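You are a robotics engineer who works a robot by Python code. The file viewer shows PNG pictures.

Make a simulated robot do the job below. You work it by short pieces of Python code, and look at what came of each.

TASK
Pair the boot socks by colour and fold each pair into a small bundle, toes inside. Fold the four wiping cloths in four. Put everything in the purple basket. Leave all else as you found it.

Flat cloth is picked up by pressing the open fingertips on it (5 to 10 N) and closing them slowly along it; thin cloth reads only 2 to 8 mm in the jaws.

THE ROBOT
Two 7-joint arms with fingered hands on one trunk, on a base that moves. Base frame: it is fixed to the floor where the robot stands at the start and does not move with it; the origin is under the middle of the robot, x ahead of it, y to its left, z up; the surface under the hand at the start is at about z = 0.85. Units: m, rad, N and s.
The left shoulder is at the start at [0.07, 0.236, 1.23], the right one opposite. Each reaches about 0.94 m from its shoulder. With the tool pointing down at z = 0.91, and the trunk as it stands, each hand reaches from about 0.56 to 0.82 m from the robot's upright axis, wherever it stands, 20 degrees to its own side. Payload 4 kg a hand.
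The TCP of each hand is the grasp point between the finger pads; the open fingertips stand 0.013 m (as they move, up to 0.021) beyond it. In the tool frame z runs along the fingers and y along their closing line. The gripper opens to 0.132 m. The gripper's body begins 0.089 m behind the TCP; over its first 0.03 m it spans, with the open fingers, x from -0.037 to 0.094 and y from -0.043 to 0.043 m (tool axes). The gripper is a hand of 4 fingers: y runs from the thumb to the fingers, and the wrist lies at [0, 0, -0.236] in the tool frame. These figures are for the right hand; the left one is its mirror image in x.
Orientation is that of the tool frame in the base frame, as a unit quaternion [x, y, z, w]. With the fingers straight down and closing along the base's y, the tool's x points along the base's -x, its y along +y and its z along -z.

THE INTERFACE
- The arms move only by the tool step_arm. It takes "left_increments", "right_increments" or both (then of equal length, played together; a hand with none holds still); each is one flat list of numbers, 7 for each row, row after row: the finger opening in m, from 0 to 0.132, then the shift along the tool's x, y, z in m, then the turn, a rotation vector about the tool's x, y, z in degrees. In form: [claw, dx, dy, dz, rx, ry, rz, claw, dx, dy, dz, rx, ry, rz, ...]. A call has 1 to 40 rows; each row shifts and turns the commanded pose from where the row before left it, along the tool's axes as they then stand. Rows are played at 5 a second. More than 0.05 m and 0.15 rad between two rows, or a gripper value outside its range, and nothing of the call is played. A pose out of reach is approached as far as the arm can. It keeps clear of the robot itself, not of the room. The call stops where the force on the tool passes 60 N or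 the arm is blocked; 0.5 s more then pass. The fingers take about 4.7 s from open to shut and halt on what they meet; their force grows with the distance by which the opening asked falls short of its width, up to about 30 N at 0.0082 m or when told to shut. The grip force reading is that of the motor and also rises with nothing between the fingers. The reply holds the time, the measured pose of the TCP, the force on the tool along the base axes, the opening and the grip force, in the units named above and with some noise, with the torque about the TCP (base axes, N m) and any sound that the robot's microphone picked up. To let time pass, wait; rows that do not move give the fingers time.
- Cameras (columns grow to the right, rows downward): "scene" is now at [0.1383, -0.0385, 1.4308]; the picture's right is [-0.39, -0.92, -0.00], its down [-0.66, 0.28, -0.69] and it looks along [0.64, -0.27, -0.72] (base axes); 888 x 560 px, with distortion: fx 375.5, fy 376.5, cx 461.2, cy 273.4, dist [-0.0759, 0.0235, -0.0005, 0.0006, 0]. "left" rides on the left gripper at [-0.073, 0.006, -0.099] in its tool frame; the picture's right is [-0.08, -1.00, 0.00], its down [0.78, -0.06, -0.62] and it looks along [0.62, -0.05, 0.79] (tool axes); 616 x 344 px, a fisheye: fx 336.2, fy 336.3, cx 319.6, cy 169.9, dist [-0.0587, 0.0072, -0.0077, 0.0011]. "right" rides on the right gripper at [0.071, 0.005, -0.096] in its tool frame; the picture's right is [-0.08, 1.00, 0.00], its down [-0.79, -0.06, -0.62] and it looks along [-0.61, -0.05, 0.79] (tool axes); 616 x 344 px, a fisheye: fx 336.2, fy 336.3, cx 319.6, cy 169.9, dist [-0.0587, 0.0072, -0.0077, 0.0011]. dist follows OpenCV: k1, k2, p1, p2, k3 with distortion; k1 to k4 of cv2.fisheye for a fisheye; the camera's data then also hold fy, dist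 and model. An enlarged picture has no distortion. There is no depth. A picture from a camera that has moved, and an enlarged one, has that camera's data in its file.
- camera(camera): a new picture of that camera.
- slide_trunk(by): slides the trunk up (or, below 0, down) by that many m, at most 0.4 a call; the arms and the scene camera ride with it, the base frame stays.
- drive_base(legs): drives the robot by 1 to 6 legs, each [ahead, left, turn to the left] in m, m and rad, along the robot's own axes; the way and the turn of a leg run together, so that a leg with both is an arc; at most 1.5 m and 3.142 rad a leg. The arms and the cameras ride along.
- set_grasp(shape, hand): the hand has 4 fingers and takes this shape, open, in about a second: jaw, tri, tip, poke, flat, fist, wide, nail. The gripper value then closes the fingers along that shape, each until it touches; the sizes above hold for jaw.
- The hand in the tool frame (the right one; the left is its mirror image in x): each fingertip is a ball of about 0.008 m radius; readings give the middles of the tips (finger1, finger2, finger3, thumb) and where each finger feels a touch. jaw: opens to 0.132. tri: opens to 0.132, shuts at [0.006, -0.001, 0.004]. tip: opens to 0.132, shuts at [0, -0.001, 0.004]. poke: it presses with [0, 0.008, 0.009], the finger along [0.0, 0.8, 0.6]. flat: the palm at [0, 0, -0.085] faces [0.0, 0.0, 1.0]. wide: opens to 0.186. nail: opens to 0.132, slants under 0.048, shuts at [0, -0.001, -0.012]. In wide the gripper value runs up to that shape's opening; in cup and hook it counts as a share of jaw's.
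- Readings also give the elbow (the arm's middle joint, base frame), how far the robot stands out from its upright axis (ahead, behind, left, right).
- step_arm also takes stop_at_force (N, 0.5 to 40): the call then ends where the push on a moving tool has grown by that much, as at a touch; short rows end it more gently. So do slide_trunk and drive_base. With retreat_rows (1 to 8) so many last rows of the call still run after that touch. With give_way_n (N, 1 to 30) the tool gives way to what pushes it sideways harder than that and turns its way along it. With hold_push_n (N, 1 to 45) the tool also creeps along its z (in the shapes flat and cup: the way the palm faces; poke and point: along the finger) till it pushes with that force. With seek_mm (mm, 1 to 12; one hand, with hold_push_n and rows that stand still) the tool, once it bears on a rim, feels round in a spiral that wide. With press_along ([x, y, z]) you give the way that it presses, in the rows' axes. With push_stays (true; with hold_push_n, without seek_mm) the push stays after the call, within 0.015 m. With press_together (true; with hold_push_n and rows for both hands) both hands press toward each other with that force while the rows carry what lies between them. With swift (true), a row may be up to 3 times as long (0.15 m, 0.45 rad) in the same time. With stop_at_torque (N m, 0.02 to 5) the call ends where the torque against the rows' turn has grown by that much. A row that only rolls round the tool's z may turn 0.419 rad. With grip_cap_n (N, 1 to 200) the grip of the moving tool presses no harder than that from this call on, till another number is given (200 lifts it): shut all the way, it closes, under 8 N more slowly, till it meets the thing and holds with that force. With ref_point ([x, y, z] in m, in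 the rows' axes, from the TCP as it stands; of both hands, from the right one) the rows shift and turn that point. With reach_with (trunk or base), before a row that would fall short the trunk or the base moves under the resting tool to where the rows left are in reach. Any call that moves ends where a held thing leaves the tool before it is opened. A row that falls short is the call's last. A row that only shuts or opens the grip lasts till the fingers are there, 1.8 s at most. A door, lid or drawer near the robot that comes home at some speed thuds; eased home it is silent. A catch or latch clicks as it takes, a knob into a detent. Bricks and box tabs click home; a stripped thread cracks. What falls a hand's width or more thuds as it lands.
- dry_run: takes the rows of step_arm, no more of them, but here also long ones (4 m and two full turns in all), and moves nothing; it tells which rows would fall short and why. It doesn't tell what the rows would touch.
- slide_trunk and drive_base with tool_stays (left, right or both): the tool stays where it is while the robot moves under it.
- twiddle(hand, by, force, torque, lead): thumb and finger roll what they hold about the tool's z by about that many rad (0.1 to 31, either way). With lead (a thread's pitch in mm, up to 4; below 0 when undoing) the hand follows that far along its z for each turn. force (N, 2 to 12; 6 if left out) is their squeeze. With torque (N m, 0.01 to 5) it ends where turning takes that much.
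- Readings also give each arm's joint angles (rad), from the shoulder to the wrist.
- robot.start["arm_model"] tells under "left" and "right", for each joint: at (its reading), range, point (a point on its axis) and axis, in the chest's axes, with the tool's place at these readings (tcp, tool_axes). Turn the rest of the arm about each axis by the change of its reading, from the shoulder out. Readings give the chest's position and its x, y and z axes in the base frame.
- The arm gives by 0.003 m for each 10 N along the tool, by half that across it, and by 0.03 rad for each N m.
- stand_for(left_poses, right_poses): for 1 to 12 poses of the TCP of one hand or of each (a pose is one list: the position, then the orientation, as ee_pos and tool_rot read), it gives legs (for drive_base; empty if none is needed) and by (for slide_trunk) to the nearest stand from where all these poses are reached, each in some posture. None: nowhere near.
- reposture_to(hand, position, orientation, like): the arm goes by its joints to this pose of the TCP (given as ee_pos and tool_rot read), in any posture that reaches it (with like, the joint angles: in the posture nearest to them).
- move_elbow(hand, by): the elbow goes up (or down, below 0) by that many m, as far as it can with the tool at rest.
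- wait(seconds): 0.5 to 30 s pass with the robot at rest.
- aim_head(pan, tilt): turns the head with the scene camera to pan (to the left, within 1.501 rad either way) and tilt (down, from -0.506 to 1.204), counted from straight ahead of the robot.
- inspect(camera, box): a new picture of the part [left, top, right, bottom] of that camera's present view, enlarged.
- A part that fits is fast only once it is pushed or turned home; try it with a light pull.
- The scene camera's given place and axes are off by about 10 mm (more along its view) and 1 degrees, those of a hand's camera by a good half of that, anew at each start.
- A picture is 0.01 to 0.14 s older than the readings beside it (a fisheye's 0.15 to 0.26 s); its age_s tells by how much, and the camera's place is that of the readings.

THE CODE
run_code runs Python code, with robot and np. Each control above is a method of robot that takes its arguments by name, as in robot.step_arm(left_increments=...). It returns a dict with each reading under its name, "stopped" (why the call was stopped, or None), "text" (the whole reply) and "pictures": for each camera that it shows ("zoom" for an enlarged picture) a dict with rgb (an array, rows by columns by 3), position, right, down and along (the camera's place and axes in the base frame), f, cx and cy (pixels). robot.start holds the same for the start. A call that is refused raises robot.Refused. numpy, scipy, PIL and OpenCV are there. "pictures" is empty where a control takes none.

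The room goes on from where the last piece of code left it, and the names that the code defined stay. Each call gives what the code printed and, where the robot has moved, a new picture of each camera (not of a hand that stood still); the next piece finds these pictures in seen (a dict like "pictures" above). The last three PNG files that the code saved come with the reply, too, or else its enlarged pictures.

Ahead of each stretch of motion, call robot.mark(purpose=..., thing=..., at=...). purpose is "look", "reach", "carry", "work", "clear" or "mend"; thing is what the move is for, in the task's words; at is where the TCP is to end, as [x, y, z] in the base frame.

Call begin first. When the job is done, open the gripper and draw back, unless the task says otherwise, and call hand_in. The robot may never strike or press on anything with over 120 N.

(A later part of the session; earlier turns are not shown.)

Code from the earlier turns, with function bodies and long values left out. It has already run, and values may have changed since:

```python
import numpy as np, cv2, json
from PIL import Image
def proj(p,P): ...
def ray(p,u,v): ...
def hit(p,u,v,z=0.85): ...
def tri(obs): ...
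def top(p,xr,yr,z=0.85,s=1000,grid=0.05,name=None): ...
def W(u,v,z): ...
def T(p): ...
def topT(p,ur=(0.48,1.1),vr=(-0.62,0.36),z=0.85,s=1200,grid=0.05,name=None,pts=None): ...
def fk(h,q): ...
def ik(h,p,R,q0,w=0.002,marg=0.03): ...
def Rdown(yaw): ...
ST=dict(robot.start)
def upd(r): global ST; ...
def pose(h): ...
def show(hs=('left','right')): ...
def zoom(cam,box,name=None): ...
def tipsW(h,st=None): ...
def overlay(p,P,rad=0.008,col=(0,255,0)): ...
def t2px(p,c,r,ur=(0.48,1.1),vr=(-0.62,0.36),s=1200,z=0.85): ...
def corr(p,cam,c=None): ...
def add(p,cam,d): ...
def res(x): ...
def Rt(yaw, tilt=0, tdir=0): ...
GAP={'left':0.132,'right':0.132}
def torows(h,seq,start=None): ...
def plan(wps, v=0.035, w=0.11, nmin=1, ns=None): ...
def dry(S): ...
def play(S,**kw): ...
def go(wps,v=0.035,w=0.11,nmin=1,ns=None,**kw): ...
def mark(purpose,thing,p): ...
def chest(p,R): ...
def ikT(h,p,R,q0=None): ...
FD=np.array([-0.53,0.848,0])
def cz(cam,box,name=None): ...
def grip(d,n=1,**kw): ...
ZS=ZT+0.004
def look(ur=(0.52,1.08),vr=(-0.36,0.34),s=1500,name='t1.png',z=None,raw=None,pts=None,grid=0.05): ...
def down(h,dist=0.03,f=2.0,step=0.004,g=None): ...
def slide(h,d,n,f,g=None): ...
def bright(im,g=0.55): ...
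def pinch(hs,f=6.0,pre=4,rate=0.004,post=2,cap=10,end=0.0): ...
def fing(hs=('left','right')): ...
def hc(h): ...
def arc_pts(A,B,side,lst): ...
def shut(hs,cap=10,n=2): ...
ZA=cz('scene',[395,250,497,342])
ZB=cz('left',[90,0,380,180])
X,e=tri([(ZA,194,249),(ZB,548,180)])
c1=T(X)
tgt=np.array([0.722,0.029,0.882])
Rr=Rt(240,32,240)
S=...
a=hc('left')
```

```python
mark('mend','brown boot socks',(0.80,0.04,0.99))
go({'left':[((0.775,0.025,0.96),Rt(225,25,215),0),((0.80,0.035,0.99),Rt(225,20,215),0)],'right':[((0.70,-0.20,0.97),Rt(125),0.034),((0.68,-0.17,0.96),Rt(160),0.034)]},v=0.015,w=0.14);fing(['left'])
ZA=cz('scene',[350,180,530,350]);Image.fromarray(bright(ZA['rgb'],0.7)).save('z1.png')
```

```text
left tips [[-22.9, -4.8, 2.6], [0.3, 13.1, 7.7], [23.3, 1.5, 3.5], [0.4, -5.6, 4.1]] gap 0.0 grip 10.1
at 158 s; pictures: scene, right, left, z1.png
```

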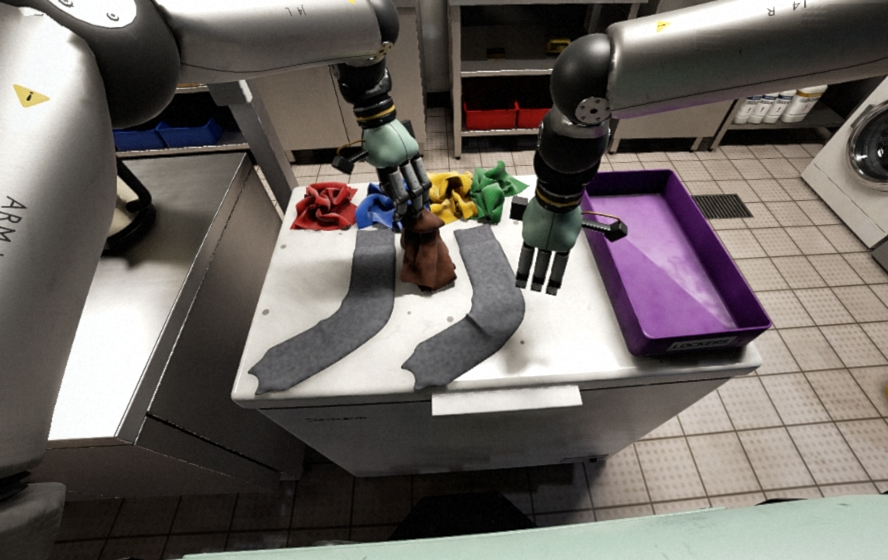

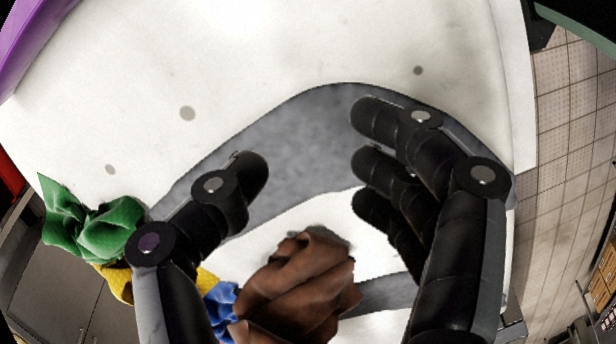

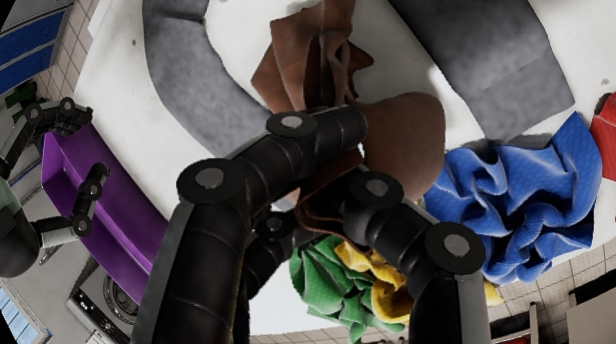

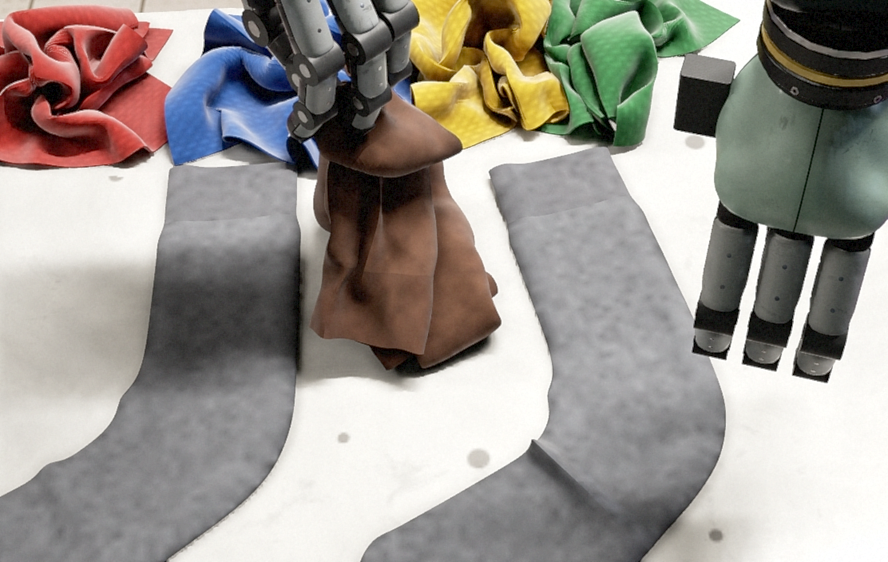

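```python
mark('mend','brown boot socks',(0.835,0.012,0.893))
go({'left':[((0.812,0.022,0.945),Rt(225,14,215),0),((0.835,0.012,0.893),Rt(225,6,215),0)]},v=0.014)
mark('clear','brown boot socks',(0.66,0.2,0.97))
grip({'left':0.036},1)
go({'left':[((0.83,0.018,0.945),None,0.036),((0.66,0.24,0.97),Rt(260),0.034)],'right':[((0.70,-0.20,0.965),Rt(170),0.034),((0.80,-0.24,0.95),Rt(190),0.034)]},v=[0.015,0.035]);show()
Z=look(ur=(0.5,0.95),vr=(-0.22,0.34),s=1800,raw='z1.png')
```

```text
t 166.4 stopped None
left uvz [0.6599 0.2391 0.9685] y [-0.17 -0.98  0.  ] z [ 0. -0. -1.] gap 0.0342 grip 0.0 F [-0.4  0.1  0.2] q [ 2.1   0.85 -2.09  2.05 -1.31  0.25  0.96]
right uvz [ 0.8007 -0.2381  0.9512] y [-0.98 -0.18 -0.  ] z [ 0.  0. -1.] gap 0.0345 grip 0.1 F [-0.3  0.4  0. ] q [ 2.02  0.46 -2.25  1.47 -1.14  0.44 -0.77]
at 166 s; pictures: scene, right, left, z1.png, t1.png
```

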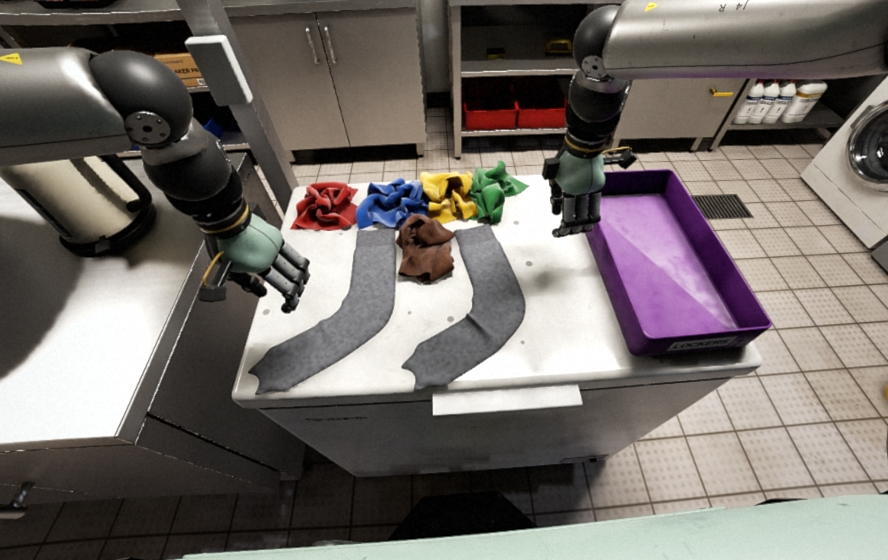

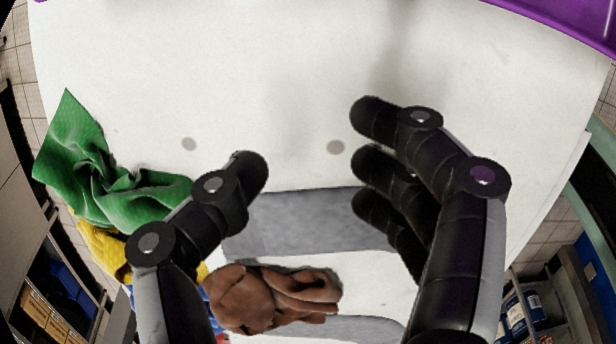

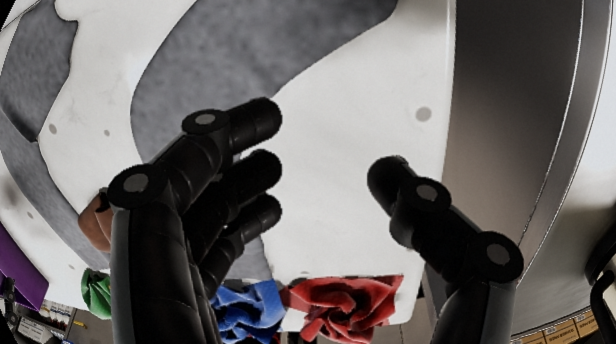

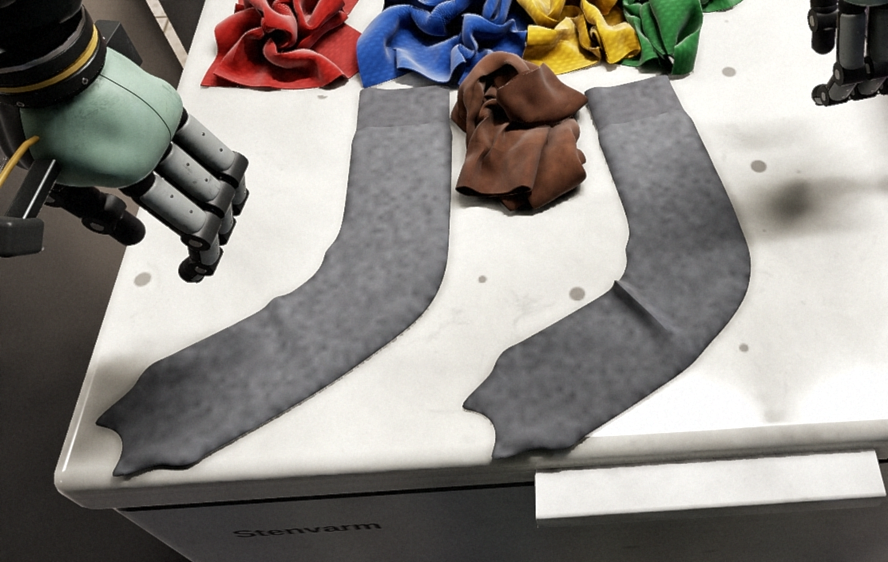

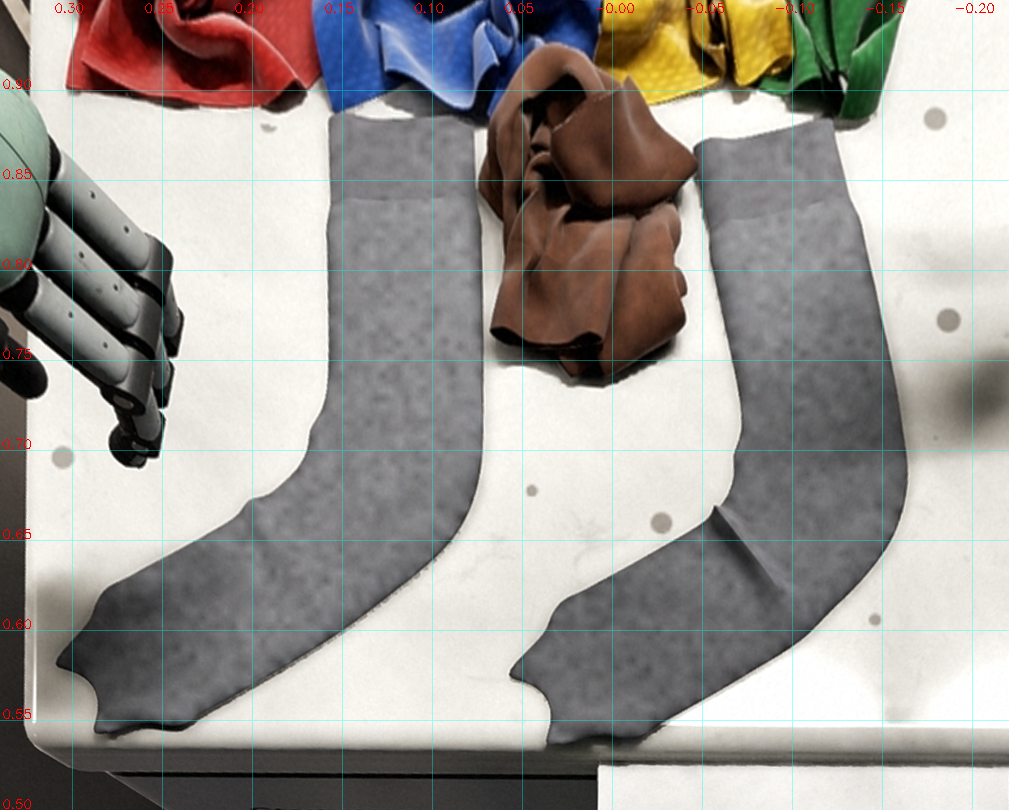

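```python
mark('reach','grey boot sock',(0.5785,0.0065,0.869))
S=plan({'left':[((0.59,0.05,0.93),Rt(295),0.034),((0.5785,0.0065,0.895),Rt(300),0.034),((0.5785,0.0065,0.872),None,0.034)],
        'right':[((0.84,-0.11,0.94),Rt(189),0.034),((0.846,-0.089,0.905),None,0.034),((0.846,-0.089,0.872),None,0.034)]},v=[0.035,0.018,0.009])
print(dry(S));play(S);show()
r=pinch(['left','right'],6.0,cap=10);show();fing()
```

```text
every row is in reach
left fingertips at the last pose, as now bent (base frame): [[0.527, -0.22, 0.867], [0.55, -0.216, 0.867], [0.573, -0.212, 0.867], [0.541, -0.166, 0.869]]
right fingertips at the last pose, as now bent (base frame): [[0.735, -0.392, 0.866], [0.739, -0.37, 0.866], [0.743, -0.347, 0.866], [0.79, -0.38, 0.867]]
t 170.2 stopped None
left uvz [0.5787 0.0067 0.872 ] y [ 0.5  -0.87 -0.  ] z [-0.  0. -1.] gap 0.0342 grip 0.1 F [-0.3  0.4  0. ] q [ 1.78  0.24 -1.94  2.06 -1.2   0.03  2.31]
right uvz [ 0.8458 -0.0901  0.8717] y [-0.99 -0.16 -0.  ] z [ 0. -0. -1.] gap 0.0345 grip 0.0 F [-0.3  0.1  0.4] q [ 1.76  0.03 -2.24  1.   -1.09  0.5  -0.68]
t 175.1 stopped None
left uvz [0.5787 0.0061 0.8663] y [ 0.5  -0.86 -0.  ] z [-0. -0. -1.] gap 0.0075 grip 9.8 F [0.2 0.2 6.1] q [ 1.76  0.24 -1.95  2.05 -1.19  0.01  2.3 ]
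right uvz [ 0.8452 -0.0898  0.8671] y [-0.99 -0.16  0.  ] z [-0. -0. -1.] gap 0.0078 grip 10.3 F [-0.7 -1.   6.7] q [ 1.75  0.02 -2.24  0.99 -1.08  0.5  -0.69]
left tips [[-22.5, 8.2, 2.3], [0.2, 10.9, 3.6], [22.3, 6.9, 3.1], [0.0, -7.5, 1.6]] gap 0.0075 grip 9.8
right tips [[23.1, 9.2, 2.2], [0.3, 10.8, 4.8], [-23.1, 7.7, 3.9], [-0.2, -7.6, 1.3]] gap 0.0078 grip 10.3
at 175 s; pictures: scene, right, left
```

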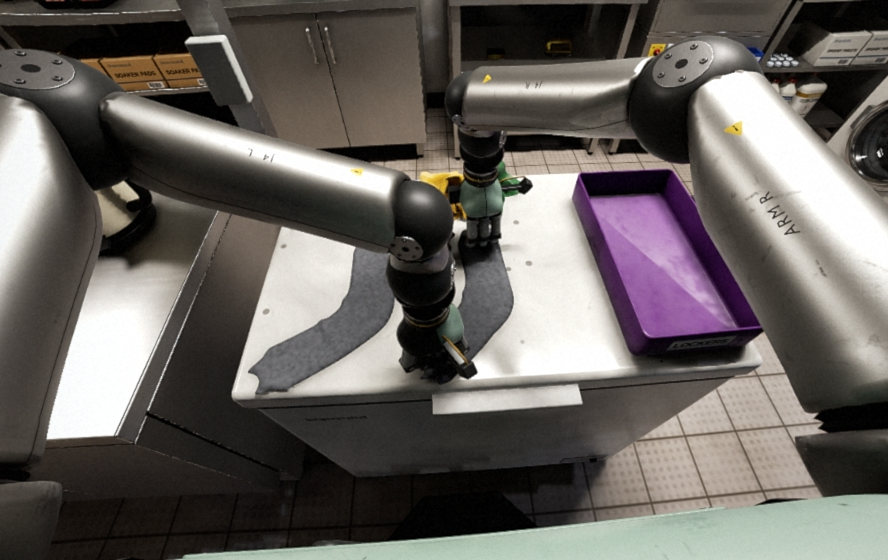

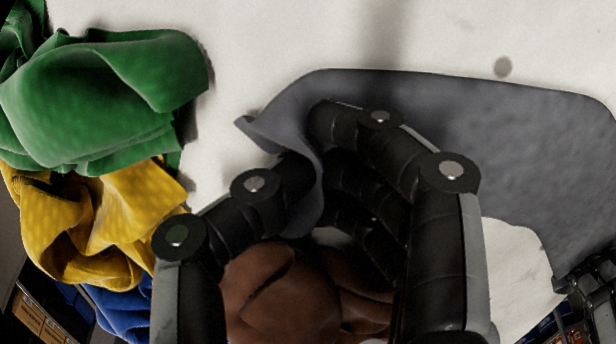

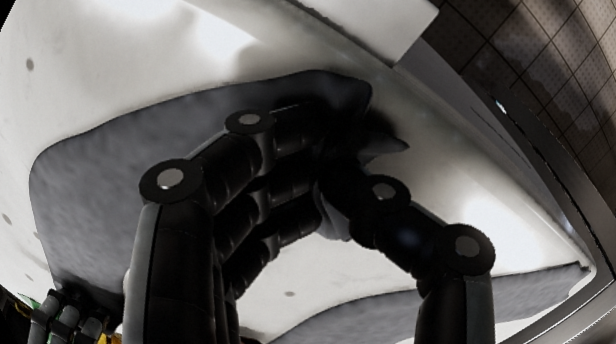

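```python
A=np.array([0.5945,0.2455,0]);B=np.array([0.836,0.117,0]);n=np.array([-0.47,-0.883,0])
def P(X,o,z): return np.r_[(X+n*o)[:2],z]
mark('carry','grey boot sock',P(A,0,0.877))
RB=Rt(182,14,35)
S=plan({'left':[((0.58,0.005,0.89),None,0),((0.575,0.03,1.0),None,0),(P(A,0.10,1.0),Rt(302),0),(P(A,0.10,0.93),None,0),(P(A,0.055,0.915),None,0),(P(A,0.015,0.895),None,0),(P(A,0.003,0.882),None,0)],
        'right':[((0.843,-0.089,0.89),None,0),((0.825,-0.075,1.0),Rt(186,4,35),0),(P(B,0.045,1.0),Rt(182,10,35),0),(P(B,0.045,0.935),Rt(182,12,35),0),(P(B,0.025,0.918),RB,0),(P(B,0.008,0.898),None,0),(P(B,0.002,0.884),None,0)]},v=[0.008,0.022,0.028,0.018,0.013,0.012,0.008])
t=dry(S);print(t)
if 'every row' in t: play(S);show();fing()
Z=look(ur=(0.5,0.95),vr=(-0.1,0.34),s=1800,raw='z1.png')
```

```text
every row is in reach
left fingertips at the last pose, as now bent (base frame): [[0.62, 0.013, 0.876], [0.643, 0.015, 0.875], [0.665, 0.023, 0.877], [0.64, 0.032, 0.879]]
right fingertips at the last pose, as now bent (base frame): [[0.81, -0.197, 0.873], [0.815, -0.175, 0.875], [0.824, -0.154, 0.878], [0.831, -0.18, 0.881]]
t 181.4 stopped None
left uvz [0.5933 0.244  0.8793] y [ 0.53 -0.85  0.  ] z [ 0. -0. -1.] gap 0.0051 grip 10.0 F [-0.2  0.2  0. ] q [ 1.96  0.93 -2.19  2.24 -1.19 -0.01  1.78]
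right uvz [0.8353 0.1161 0.8809] y [-0.98 -0.02 -0.2 ] z [ 0.2   0.14 -0.97] gap 0.0 grip 10.3 F [ 0.1 -0.1  0.4] q [ 1.7  -0.26 -2.07  0.88 -1.01  0.28 -0.34]
left tips [[-23.5, 6.0, 3.1], [0.0, 11.3, 4.5], [23.0, 6.0, 2.8], [-1.1, -6.3, 0.8]] gap 0.0051 grip 10.0
right tips [[23.4, 3.7, 3.0], [1.1, 12.0, 5.4], [-22.5, 3.6, 3.3], [-0.4, -4.4, 2.3]] gap 0.0 grip 10.3
at 182 s; pictures: scene, right, left, z1.png, t1.png
```

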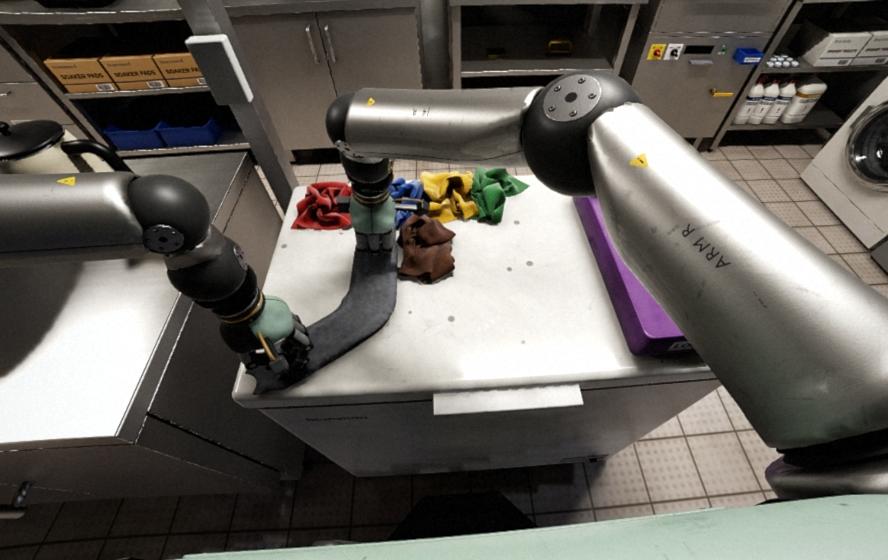

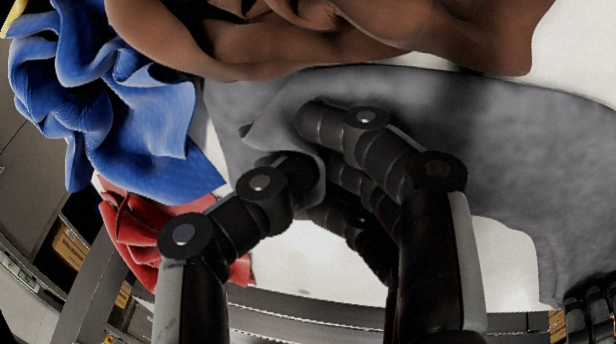

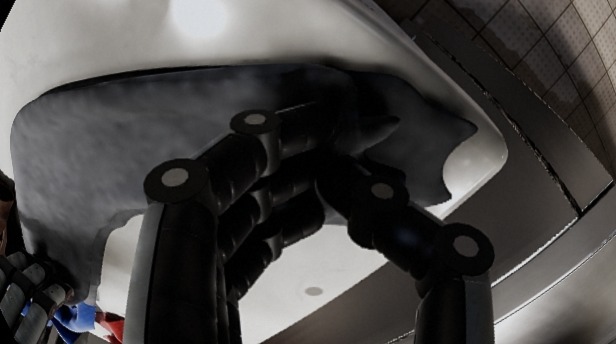

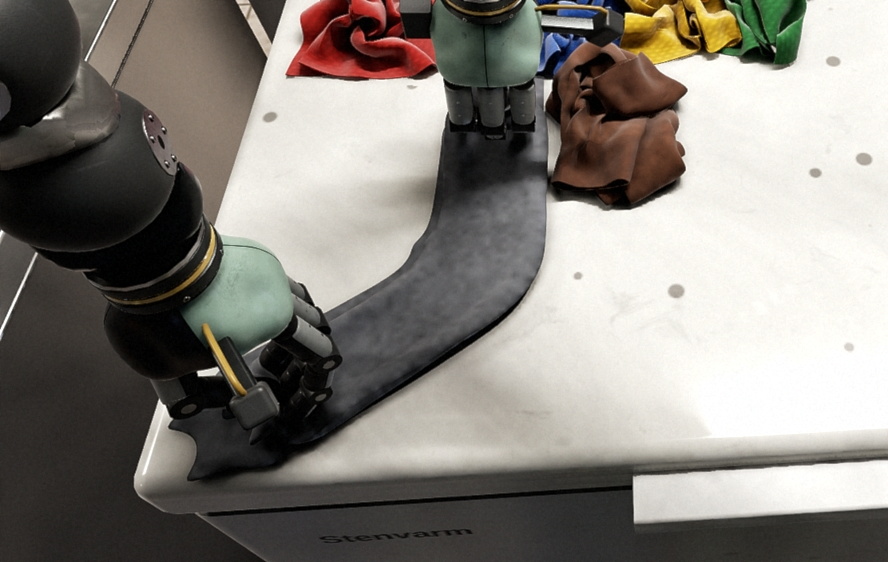

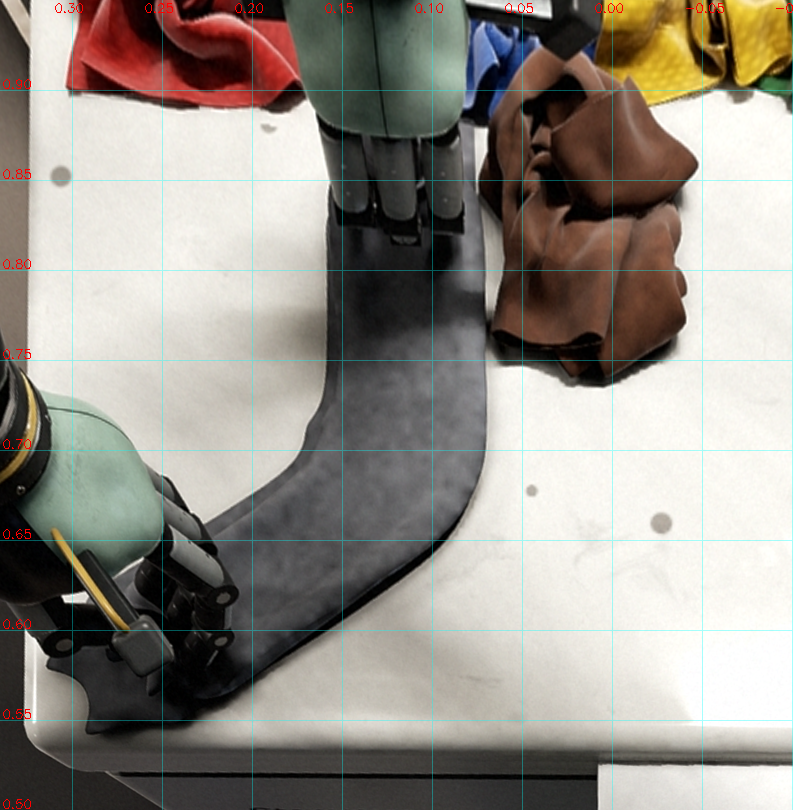

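```python
mark('clear','grey boot sock',(0.80,-0.2,0.97))
pL,RL=pose('left');pR,RR=pose('right')
go({'left':[(pL+0.017*FD+[0,0,-0.003],None,0.036)],'right':[(pR+[0.015,0,-0.003],None,0.032)]},nmin=7)
pL,RL=pose('left');pR,RR=pose('right')
go({'left':[(pL+[0,0,0.012],None,0.036),(None,None,0.036)],'right':[(pR+[-0.008,-0.005,0.07],None,0.032),((0.78,-0.22,0.97),Rt(180),0.034)]},v=[0.018,0.038]);show()
Z=look(ur=(0.5,0.95),vr=(-0.1,0.34),s=1800,raw='z1.png')
topT(hc('left'),(0.5,0.7),(0.14,0.34),ZS+0.003,3000,name='t2.png',pts=[T(x) for x in tipsW('left')])
```

```text
t 188.5 stopped None
left uvz [0.5845 0.2582 0.8888] y [ 0.53 -0.85  0.  ] z [ 0. -0. -1.] gap 0.0363 grip 0.0 F [-0.1 -0.  -0.1] q [ 1.99  1.   -2.19  2.27 -1.23  0.    1.75]
right uvz [ 0.7794 -0.2204  0.9705] y [-1.  0.  0.] z [ 0.  0. -1.] gap 0.033 grip 0.2 F [0.2 0.2 0.1] q [ 2.01  0.5  -2.12  1.54 -1.25  0.39 -0.56]
at 189 s; pictures: scene, right, left, z1.png, t1.png, t2.png
```

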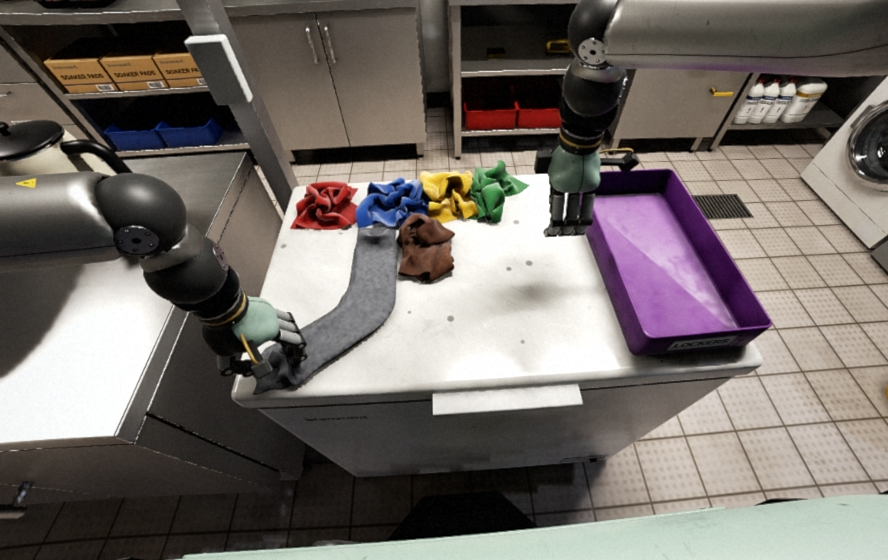

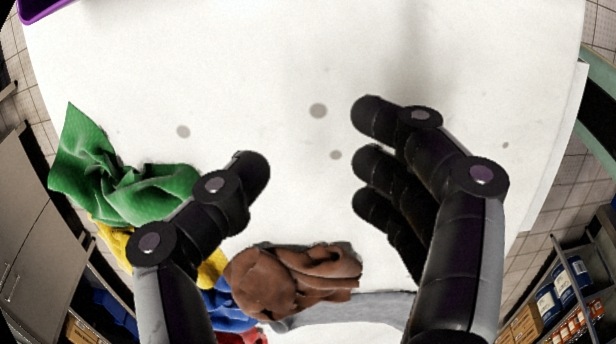

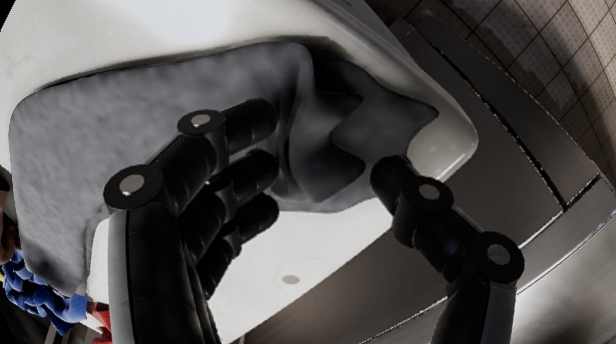

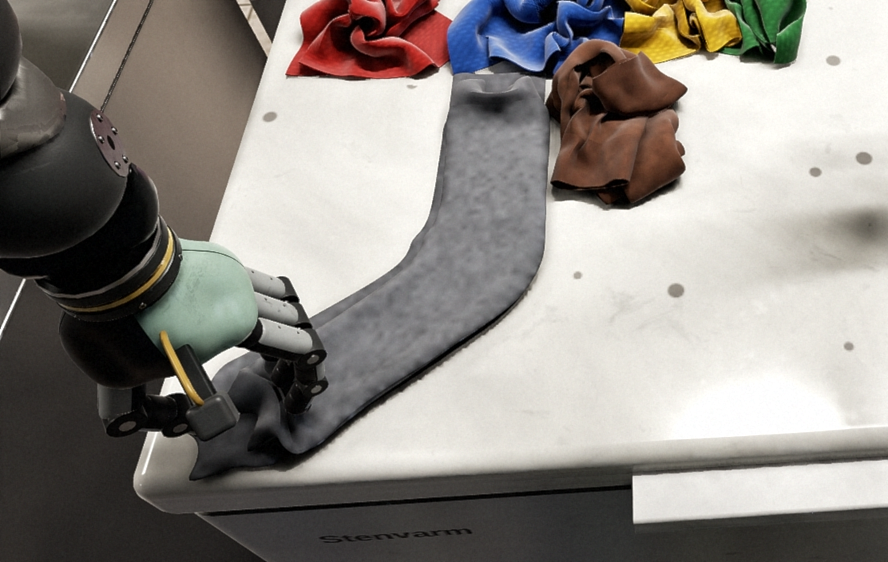

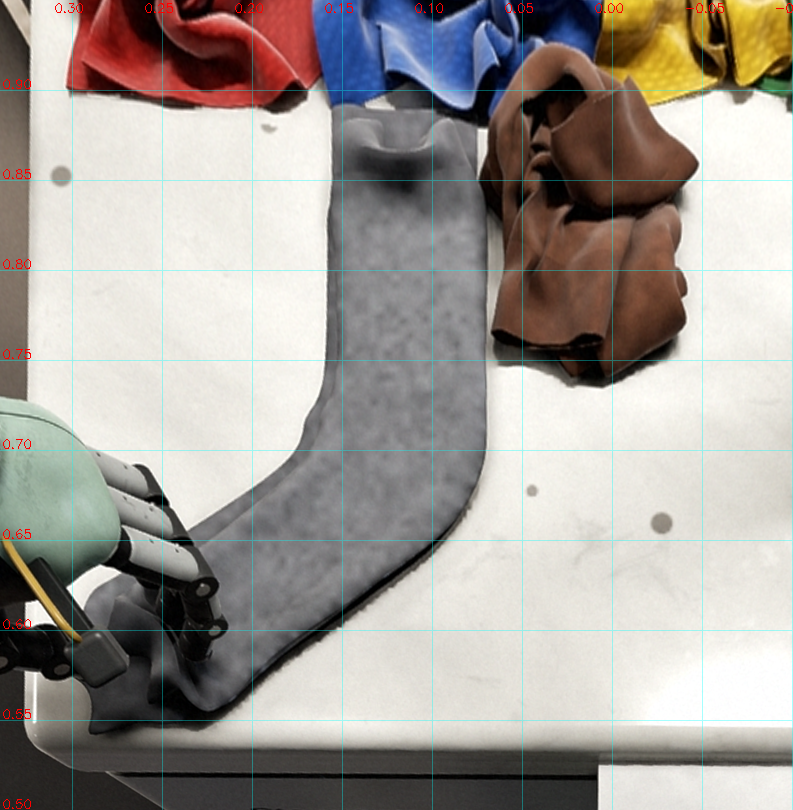

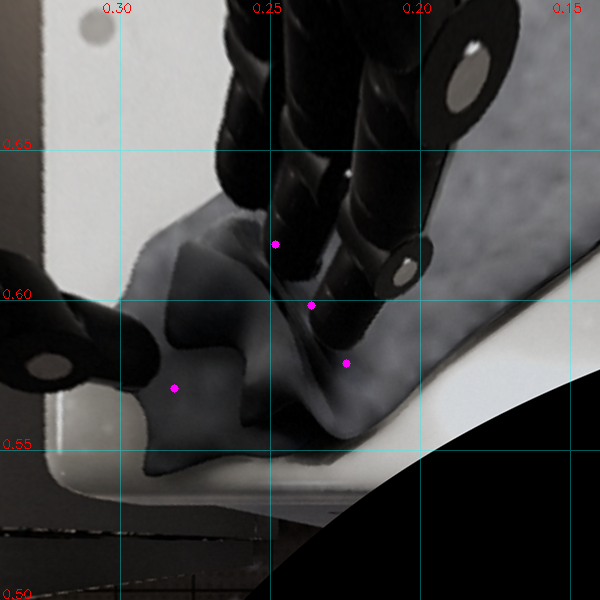

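```python
mark('reach','grey boot socks',(0.586,0.256,0.869))
go({'left':[((0.5865,0.2555,0.873),None,0.042)]},nmin=4)
r=pinch(['left'],7.0,cap=10);show(['left']);fing(['left'])
mark('work','grey boot socks',(0.80,0.117,0.885))
if not r['stopped']:
    go({'left':[((0.588,0.254,0.885),None,0),((0.607,0.243,0.925),Rt(306),0)]},v=[0.008,0.014]);fing(['left'])
Z=cz('scene',[200,250,430,420],'z1.png')
```

```text
t 195.0 stopped None
left uvz [0.5878 0.2545 0.8677] y [ 0.53 -0.85  0.  ] z [ 0.  0. -1.] gap 0.0081 grip 10.1 F [ 0.7 -0.5  7.9] q [ 1.93  0.97 -2.2   2.24 -1.19 -0.04  1.74]
left tips [[-23.4, 8.8, 3.1], [-0.3, 11.6, 4.1], [23.0, 8.8, 2.9], [0.0, -7.2, 1.2]] gap 0.0081 grip 10.1
left tips [[-23.1, 6.0, 3.0], [0.3, 12.8, 6.0], [23.2, 5.7, 3.0], [-0.5, -6.7, 2.2]] gap 0.0024 grip 10.1
at 197 s; pictures: scene, left, z1.png
```

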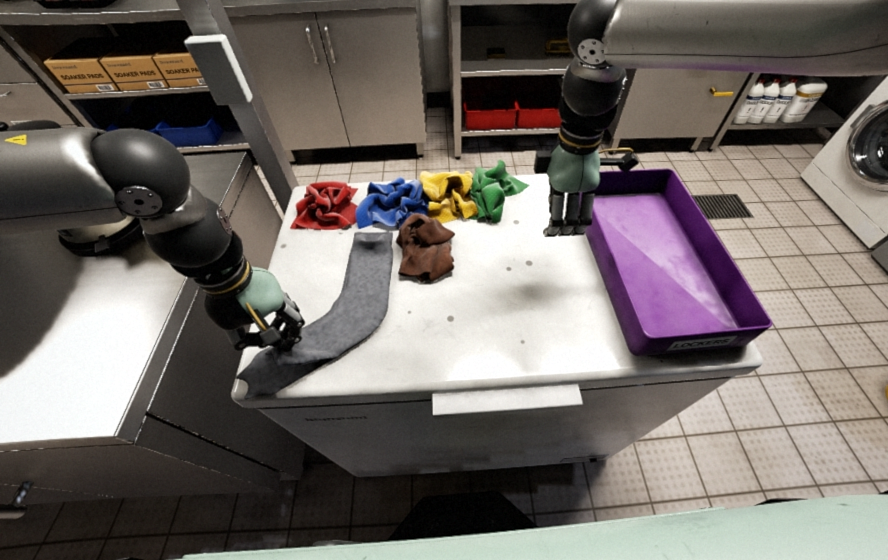

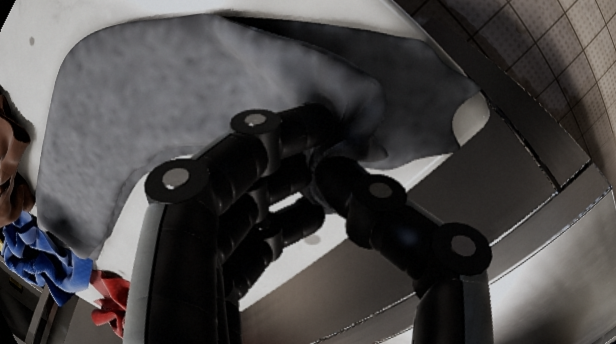

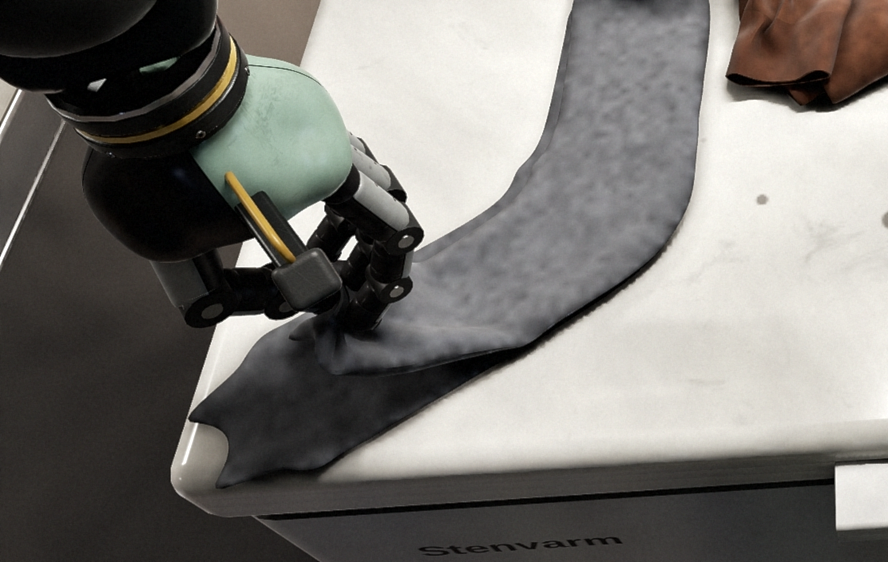

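```python
S=plan({'left':[((0.645,0.215,0.965),Rt(316),0),((0.70,0.178,0.975),Rt(330),0),((0.76,0.143,0.945),Rt(345,6,180),0),((0.797,0.128,0.905),Rt(354,14,180),0),((0.80,0.127,0.886),Rt(354,16,180),0)]},v=[0.018,0.018,0.018,0.015,0.008])
t=dry(S);print(t);play(S);show(['left']);fing(['left'])
Z=look(ur=(0.5,0.95),vr=(-0.05,0.36),s=1800,raw='z1.png')
```

```text
every row is in reach
left fingertips at the last pose, as now bent (base frame): [[0.79, -0.178, 0.881], [0.804, -0.159, 0.876], [0.81, -0.136, 0.88], [0.791, -0.153, 0.885]]
t 201.6 stopped None
left uvz [0.8007 0.1279 0.8857] y [ 0.96 -0.1  -0.27] z [-0.27  0.01 -0.96] gap 0.0 grip 10.3 F [-0.2  0.2  0.7] q [ 1.75  0.04 -2.36  0.86 -1.3   0.83  2.2 ]
left tips [[-23.3, 2.0, 4.3], [-0.4, 13.4, 6.6], [23.7, 1.5, 3.1], [-0.5, -4.4, 1.8]] gap 0.0 grip 10.3
at 202 s; pictures: scene, left, z1.png, t1.png
```

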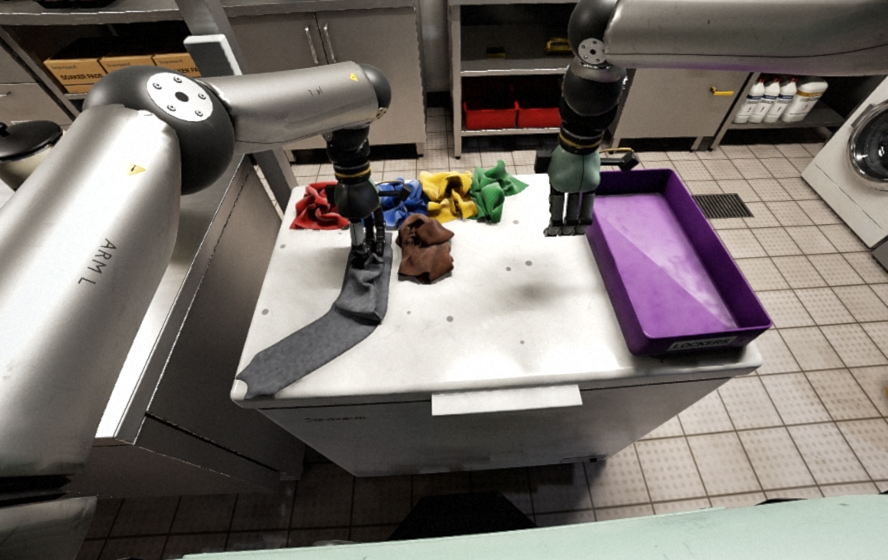

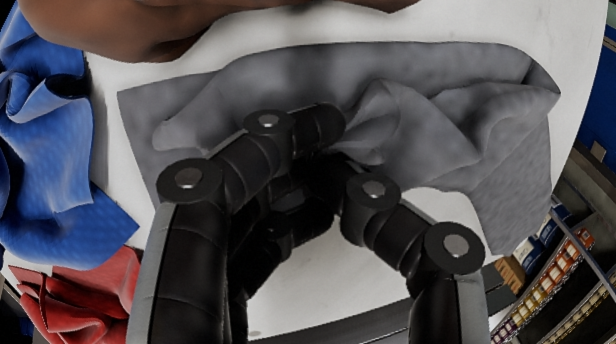

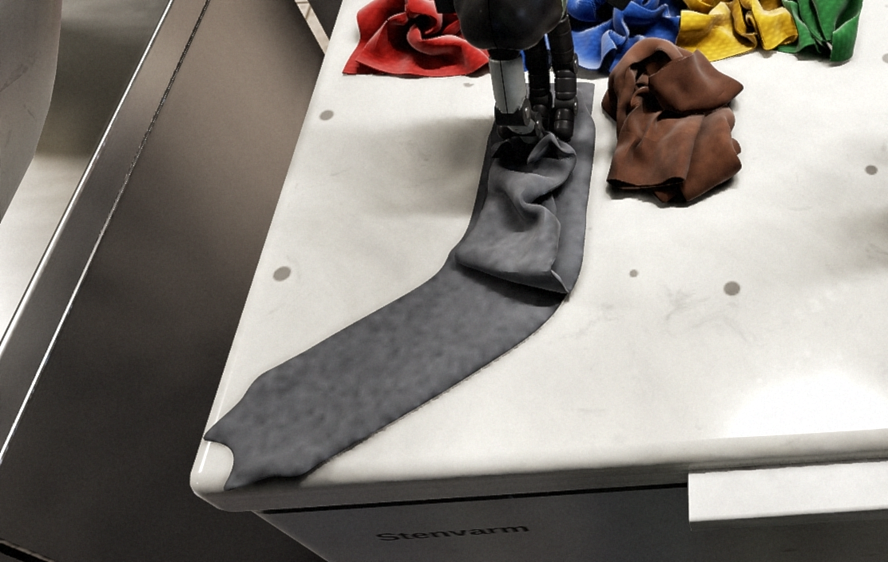

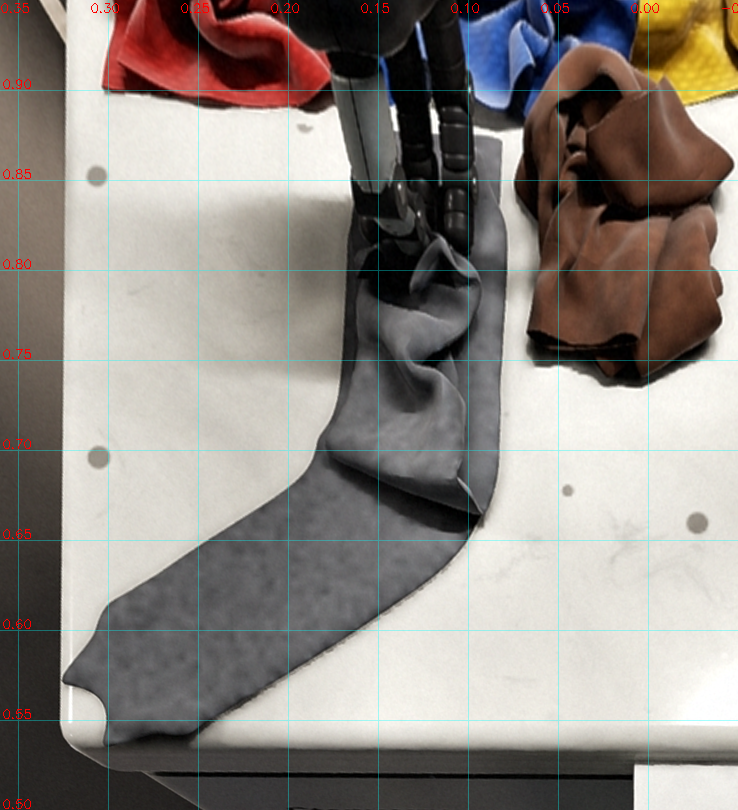

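```python
def pinch(hs,f=6.0,pre=4,rate=0.004,post=2,cap=10,shift=None):
    # shift: {hand: k}; k=+1 keeps the fingers in place, k=-1 keeps the thumb in place
    shift=shift or {}
    n=int(np.ceil(max(GAP[h] for h in hs)/rate));kw={}
    for h in hs:
        R=pose(h)[1];y=R[:,1].copy();y[2]=0;y/=np.linalg.norm(y);d=R.T@y*shift.get(h,0)*(GAP[h]-0.004)/2/n
        rows=[[GAP[h],0,0,0,0,0,0]]*pre+[[g,*d,0,0,0] for g in np.linspace(GAP[h],0,n+1)[1:]]+[[0]*7]*post
        kw[h+'_increments']=[float(x) for r_ in rows for x in r_]
    if len(hs)==1:
        R=pose(hs[0])[1]
        if R[2,2]>-0.995: kw['press_along']=[float(x) for x in R.T@np.array([0,0,-1.])]
    r=upd(robot.step_arm(hold_push_n=f,grip_cap_n=cap,**kw))
    if r['stopped']:
        print('STOP',r['stopped'])
        for h in hs: GAP[h]=ST[h+'_finger_gap']
    else:
        for h in hs: GAP[h]=0.0
    return r
go({'left':[((0.811,0.127,0.887),None,0)]},v=0.006)
mark('reach','grey boot socks',(0.581,0.269,0.869))
grip({'left':0.028},1)
go({'left':[((0.815,0.127,0.925),Rt(352,12,180),0.028),((0.68,0.21,0.945),Rt(325),0.034),((0.583,0.268,0.90),Rt(303),0.034),((0.581,0.269,0.871),None,0.034)]},v=[0.015,0.035,0.03,0.01])
Z=look(ur=(0.6,0.95),vr=(-0.0,0.26),s=2200,raw='z1.png')
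r=pinch(['left'],6.0,shift={'left':1});show(['left']);fing(['left'])
mark('work','grey boot socks',(0.81,0.127,0.89))
if not r['stopped']:
    p=pose('left')[0]
    go({'left':[(p+[0.002,-0.002,0.018],None,0),(p+[0.022,-0.015,0.058],Rt(307),0)]},v=[0.008,0.014]);fing(['left'])
```

```text
t 211.6 stopped None
left uvz [0.5893 0.2547 0.8655] y [ 0.55 -0.84  0.01] z [ 0.   -0.01 -1.  ] gap 0.0087 grip 10.3 F [-0.2  0.6  7.5] q [ 1.92  0.98 -2.2   2.23 -1.18 -0.05  1.75]
left tips [[-23.3, 8.1, 2.6], [0.0, 9.8, 3.7], [23.2, 8.9, 3.5], [0.5, -7.6, 1.3]] gap 0.0087 grip 10.3
left tips [[-23.2, 5.6, 3.4], [0.4, 11.7, 5.2], [23.3, 4.4, 2.6], [-0.2, -6.1, 1.2]] gap 0.0036 grip 9.9
at 214 s; pictures: scene, left, z1.png, t1.png
```

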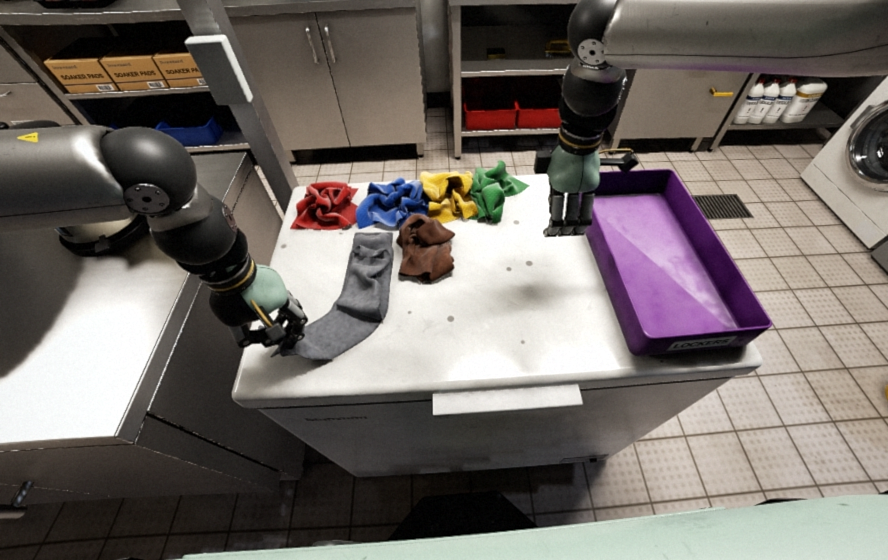

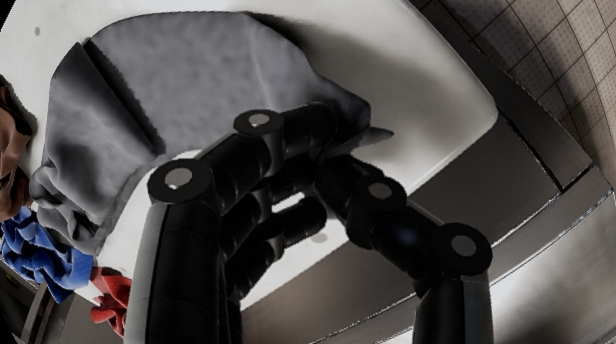

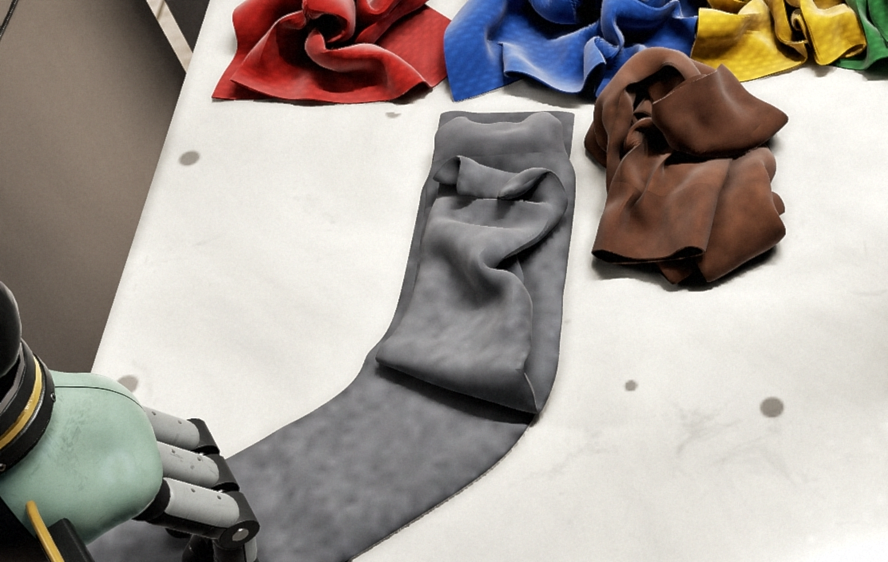

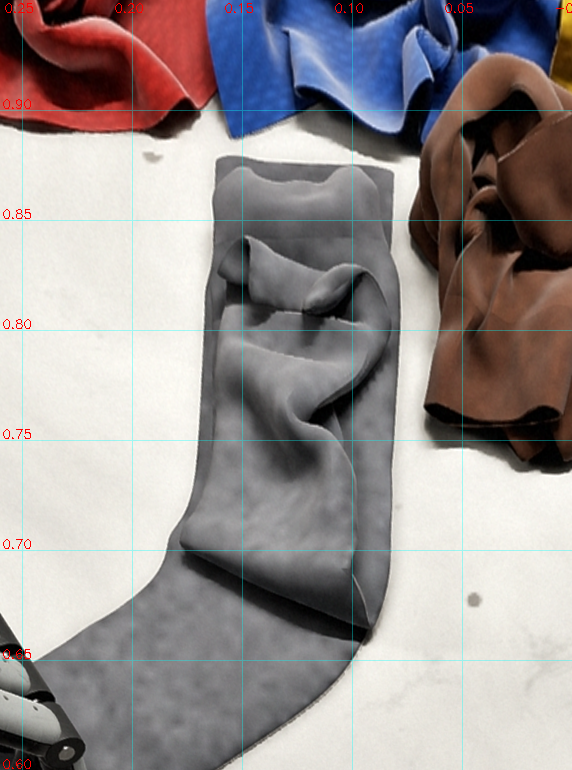

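```python
S=plan({'left':[((0.645,0.215,0.962),Rt(316),0),((0.70,0.18,0.975),Rt(330),0),((0.755,0.147,0.95),Rt(343,6,180),0),((0.79,0.130,0.915),Rt(350,14,180),0),((0.795,0.128,0.896),Rt(350,16,180),0)]},v=[0.018,0.018,0.018,0.015,0.008])
play(S);show(['left']);fing(['left'])
mark('clear','grey boot socks',(0.85,0.125,0.94))
grip({'left':0.028},1)
go({'left':[((0.80,0.128,0.935),Rt(345,12,180),0.028),((0.83,0.20,0.965),Rt(280),0.034),((0.83,0.22,0.965),Rt(230),0.034)]},v=[0.015,0.03,0.03],w=0.14);show(['left'])
Z=look(ur=(0.6,0.95),vr=(-0.0,0.26),s=2200,raw='z1.png')
```

```text
t 218.5 stopped None
left uvz [0.7946 0.1295 0.8944] y [ 0.95 -0.17 -0.27] z [-0.27  0.01 -0.96] gap 0.0012 grip 9.9 F [-0.  -0.2  0.1] q [ 1.78  0.07 -2.34  0.92 -1.3   0.81  2.16]
left tips [[-22.7, 3.5, 3.1], [-0.3, 11.4, 6.3], [23.4, 4.2, 3.0], [0.4, -5.4, 1.2]] gap 0.0012 grip 9.9
t 224.3 stopped None
left uvz [0.8293 0.2193 0.9639] y [-0.64 -0.77  0.01] z [-0.01 -0.   -1.  ] gap 0.0336 grip 0.0 F [-0.   0.1  0. ] q [ 2.01  0.4  -2.29  1.28 -1.16  0.54  0.14]
at 224 s; pictures: scene, left, z1.png, t1.png
```

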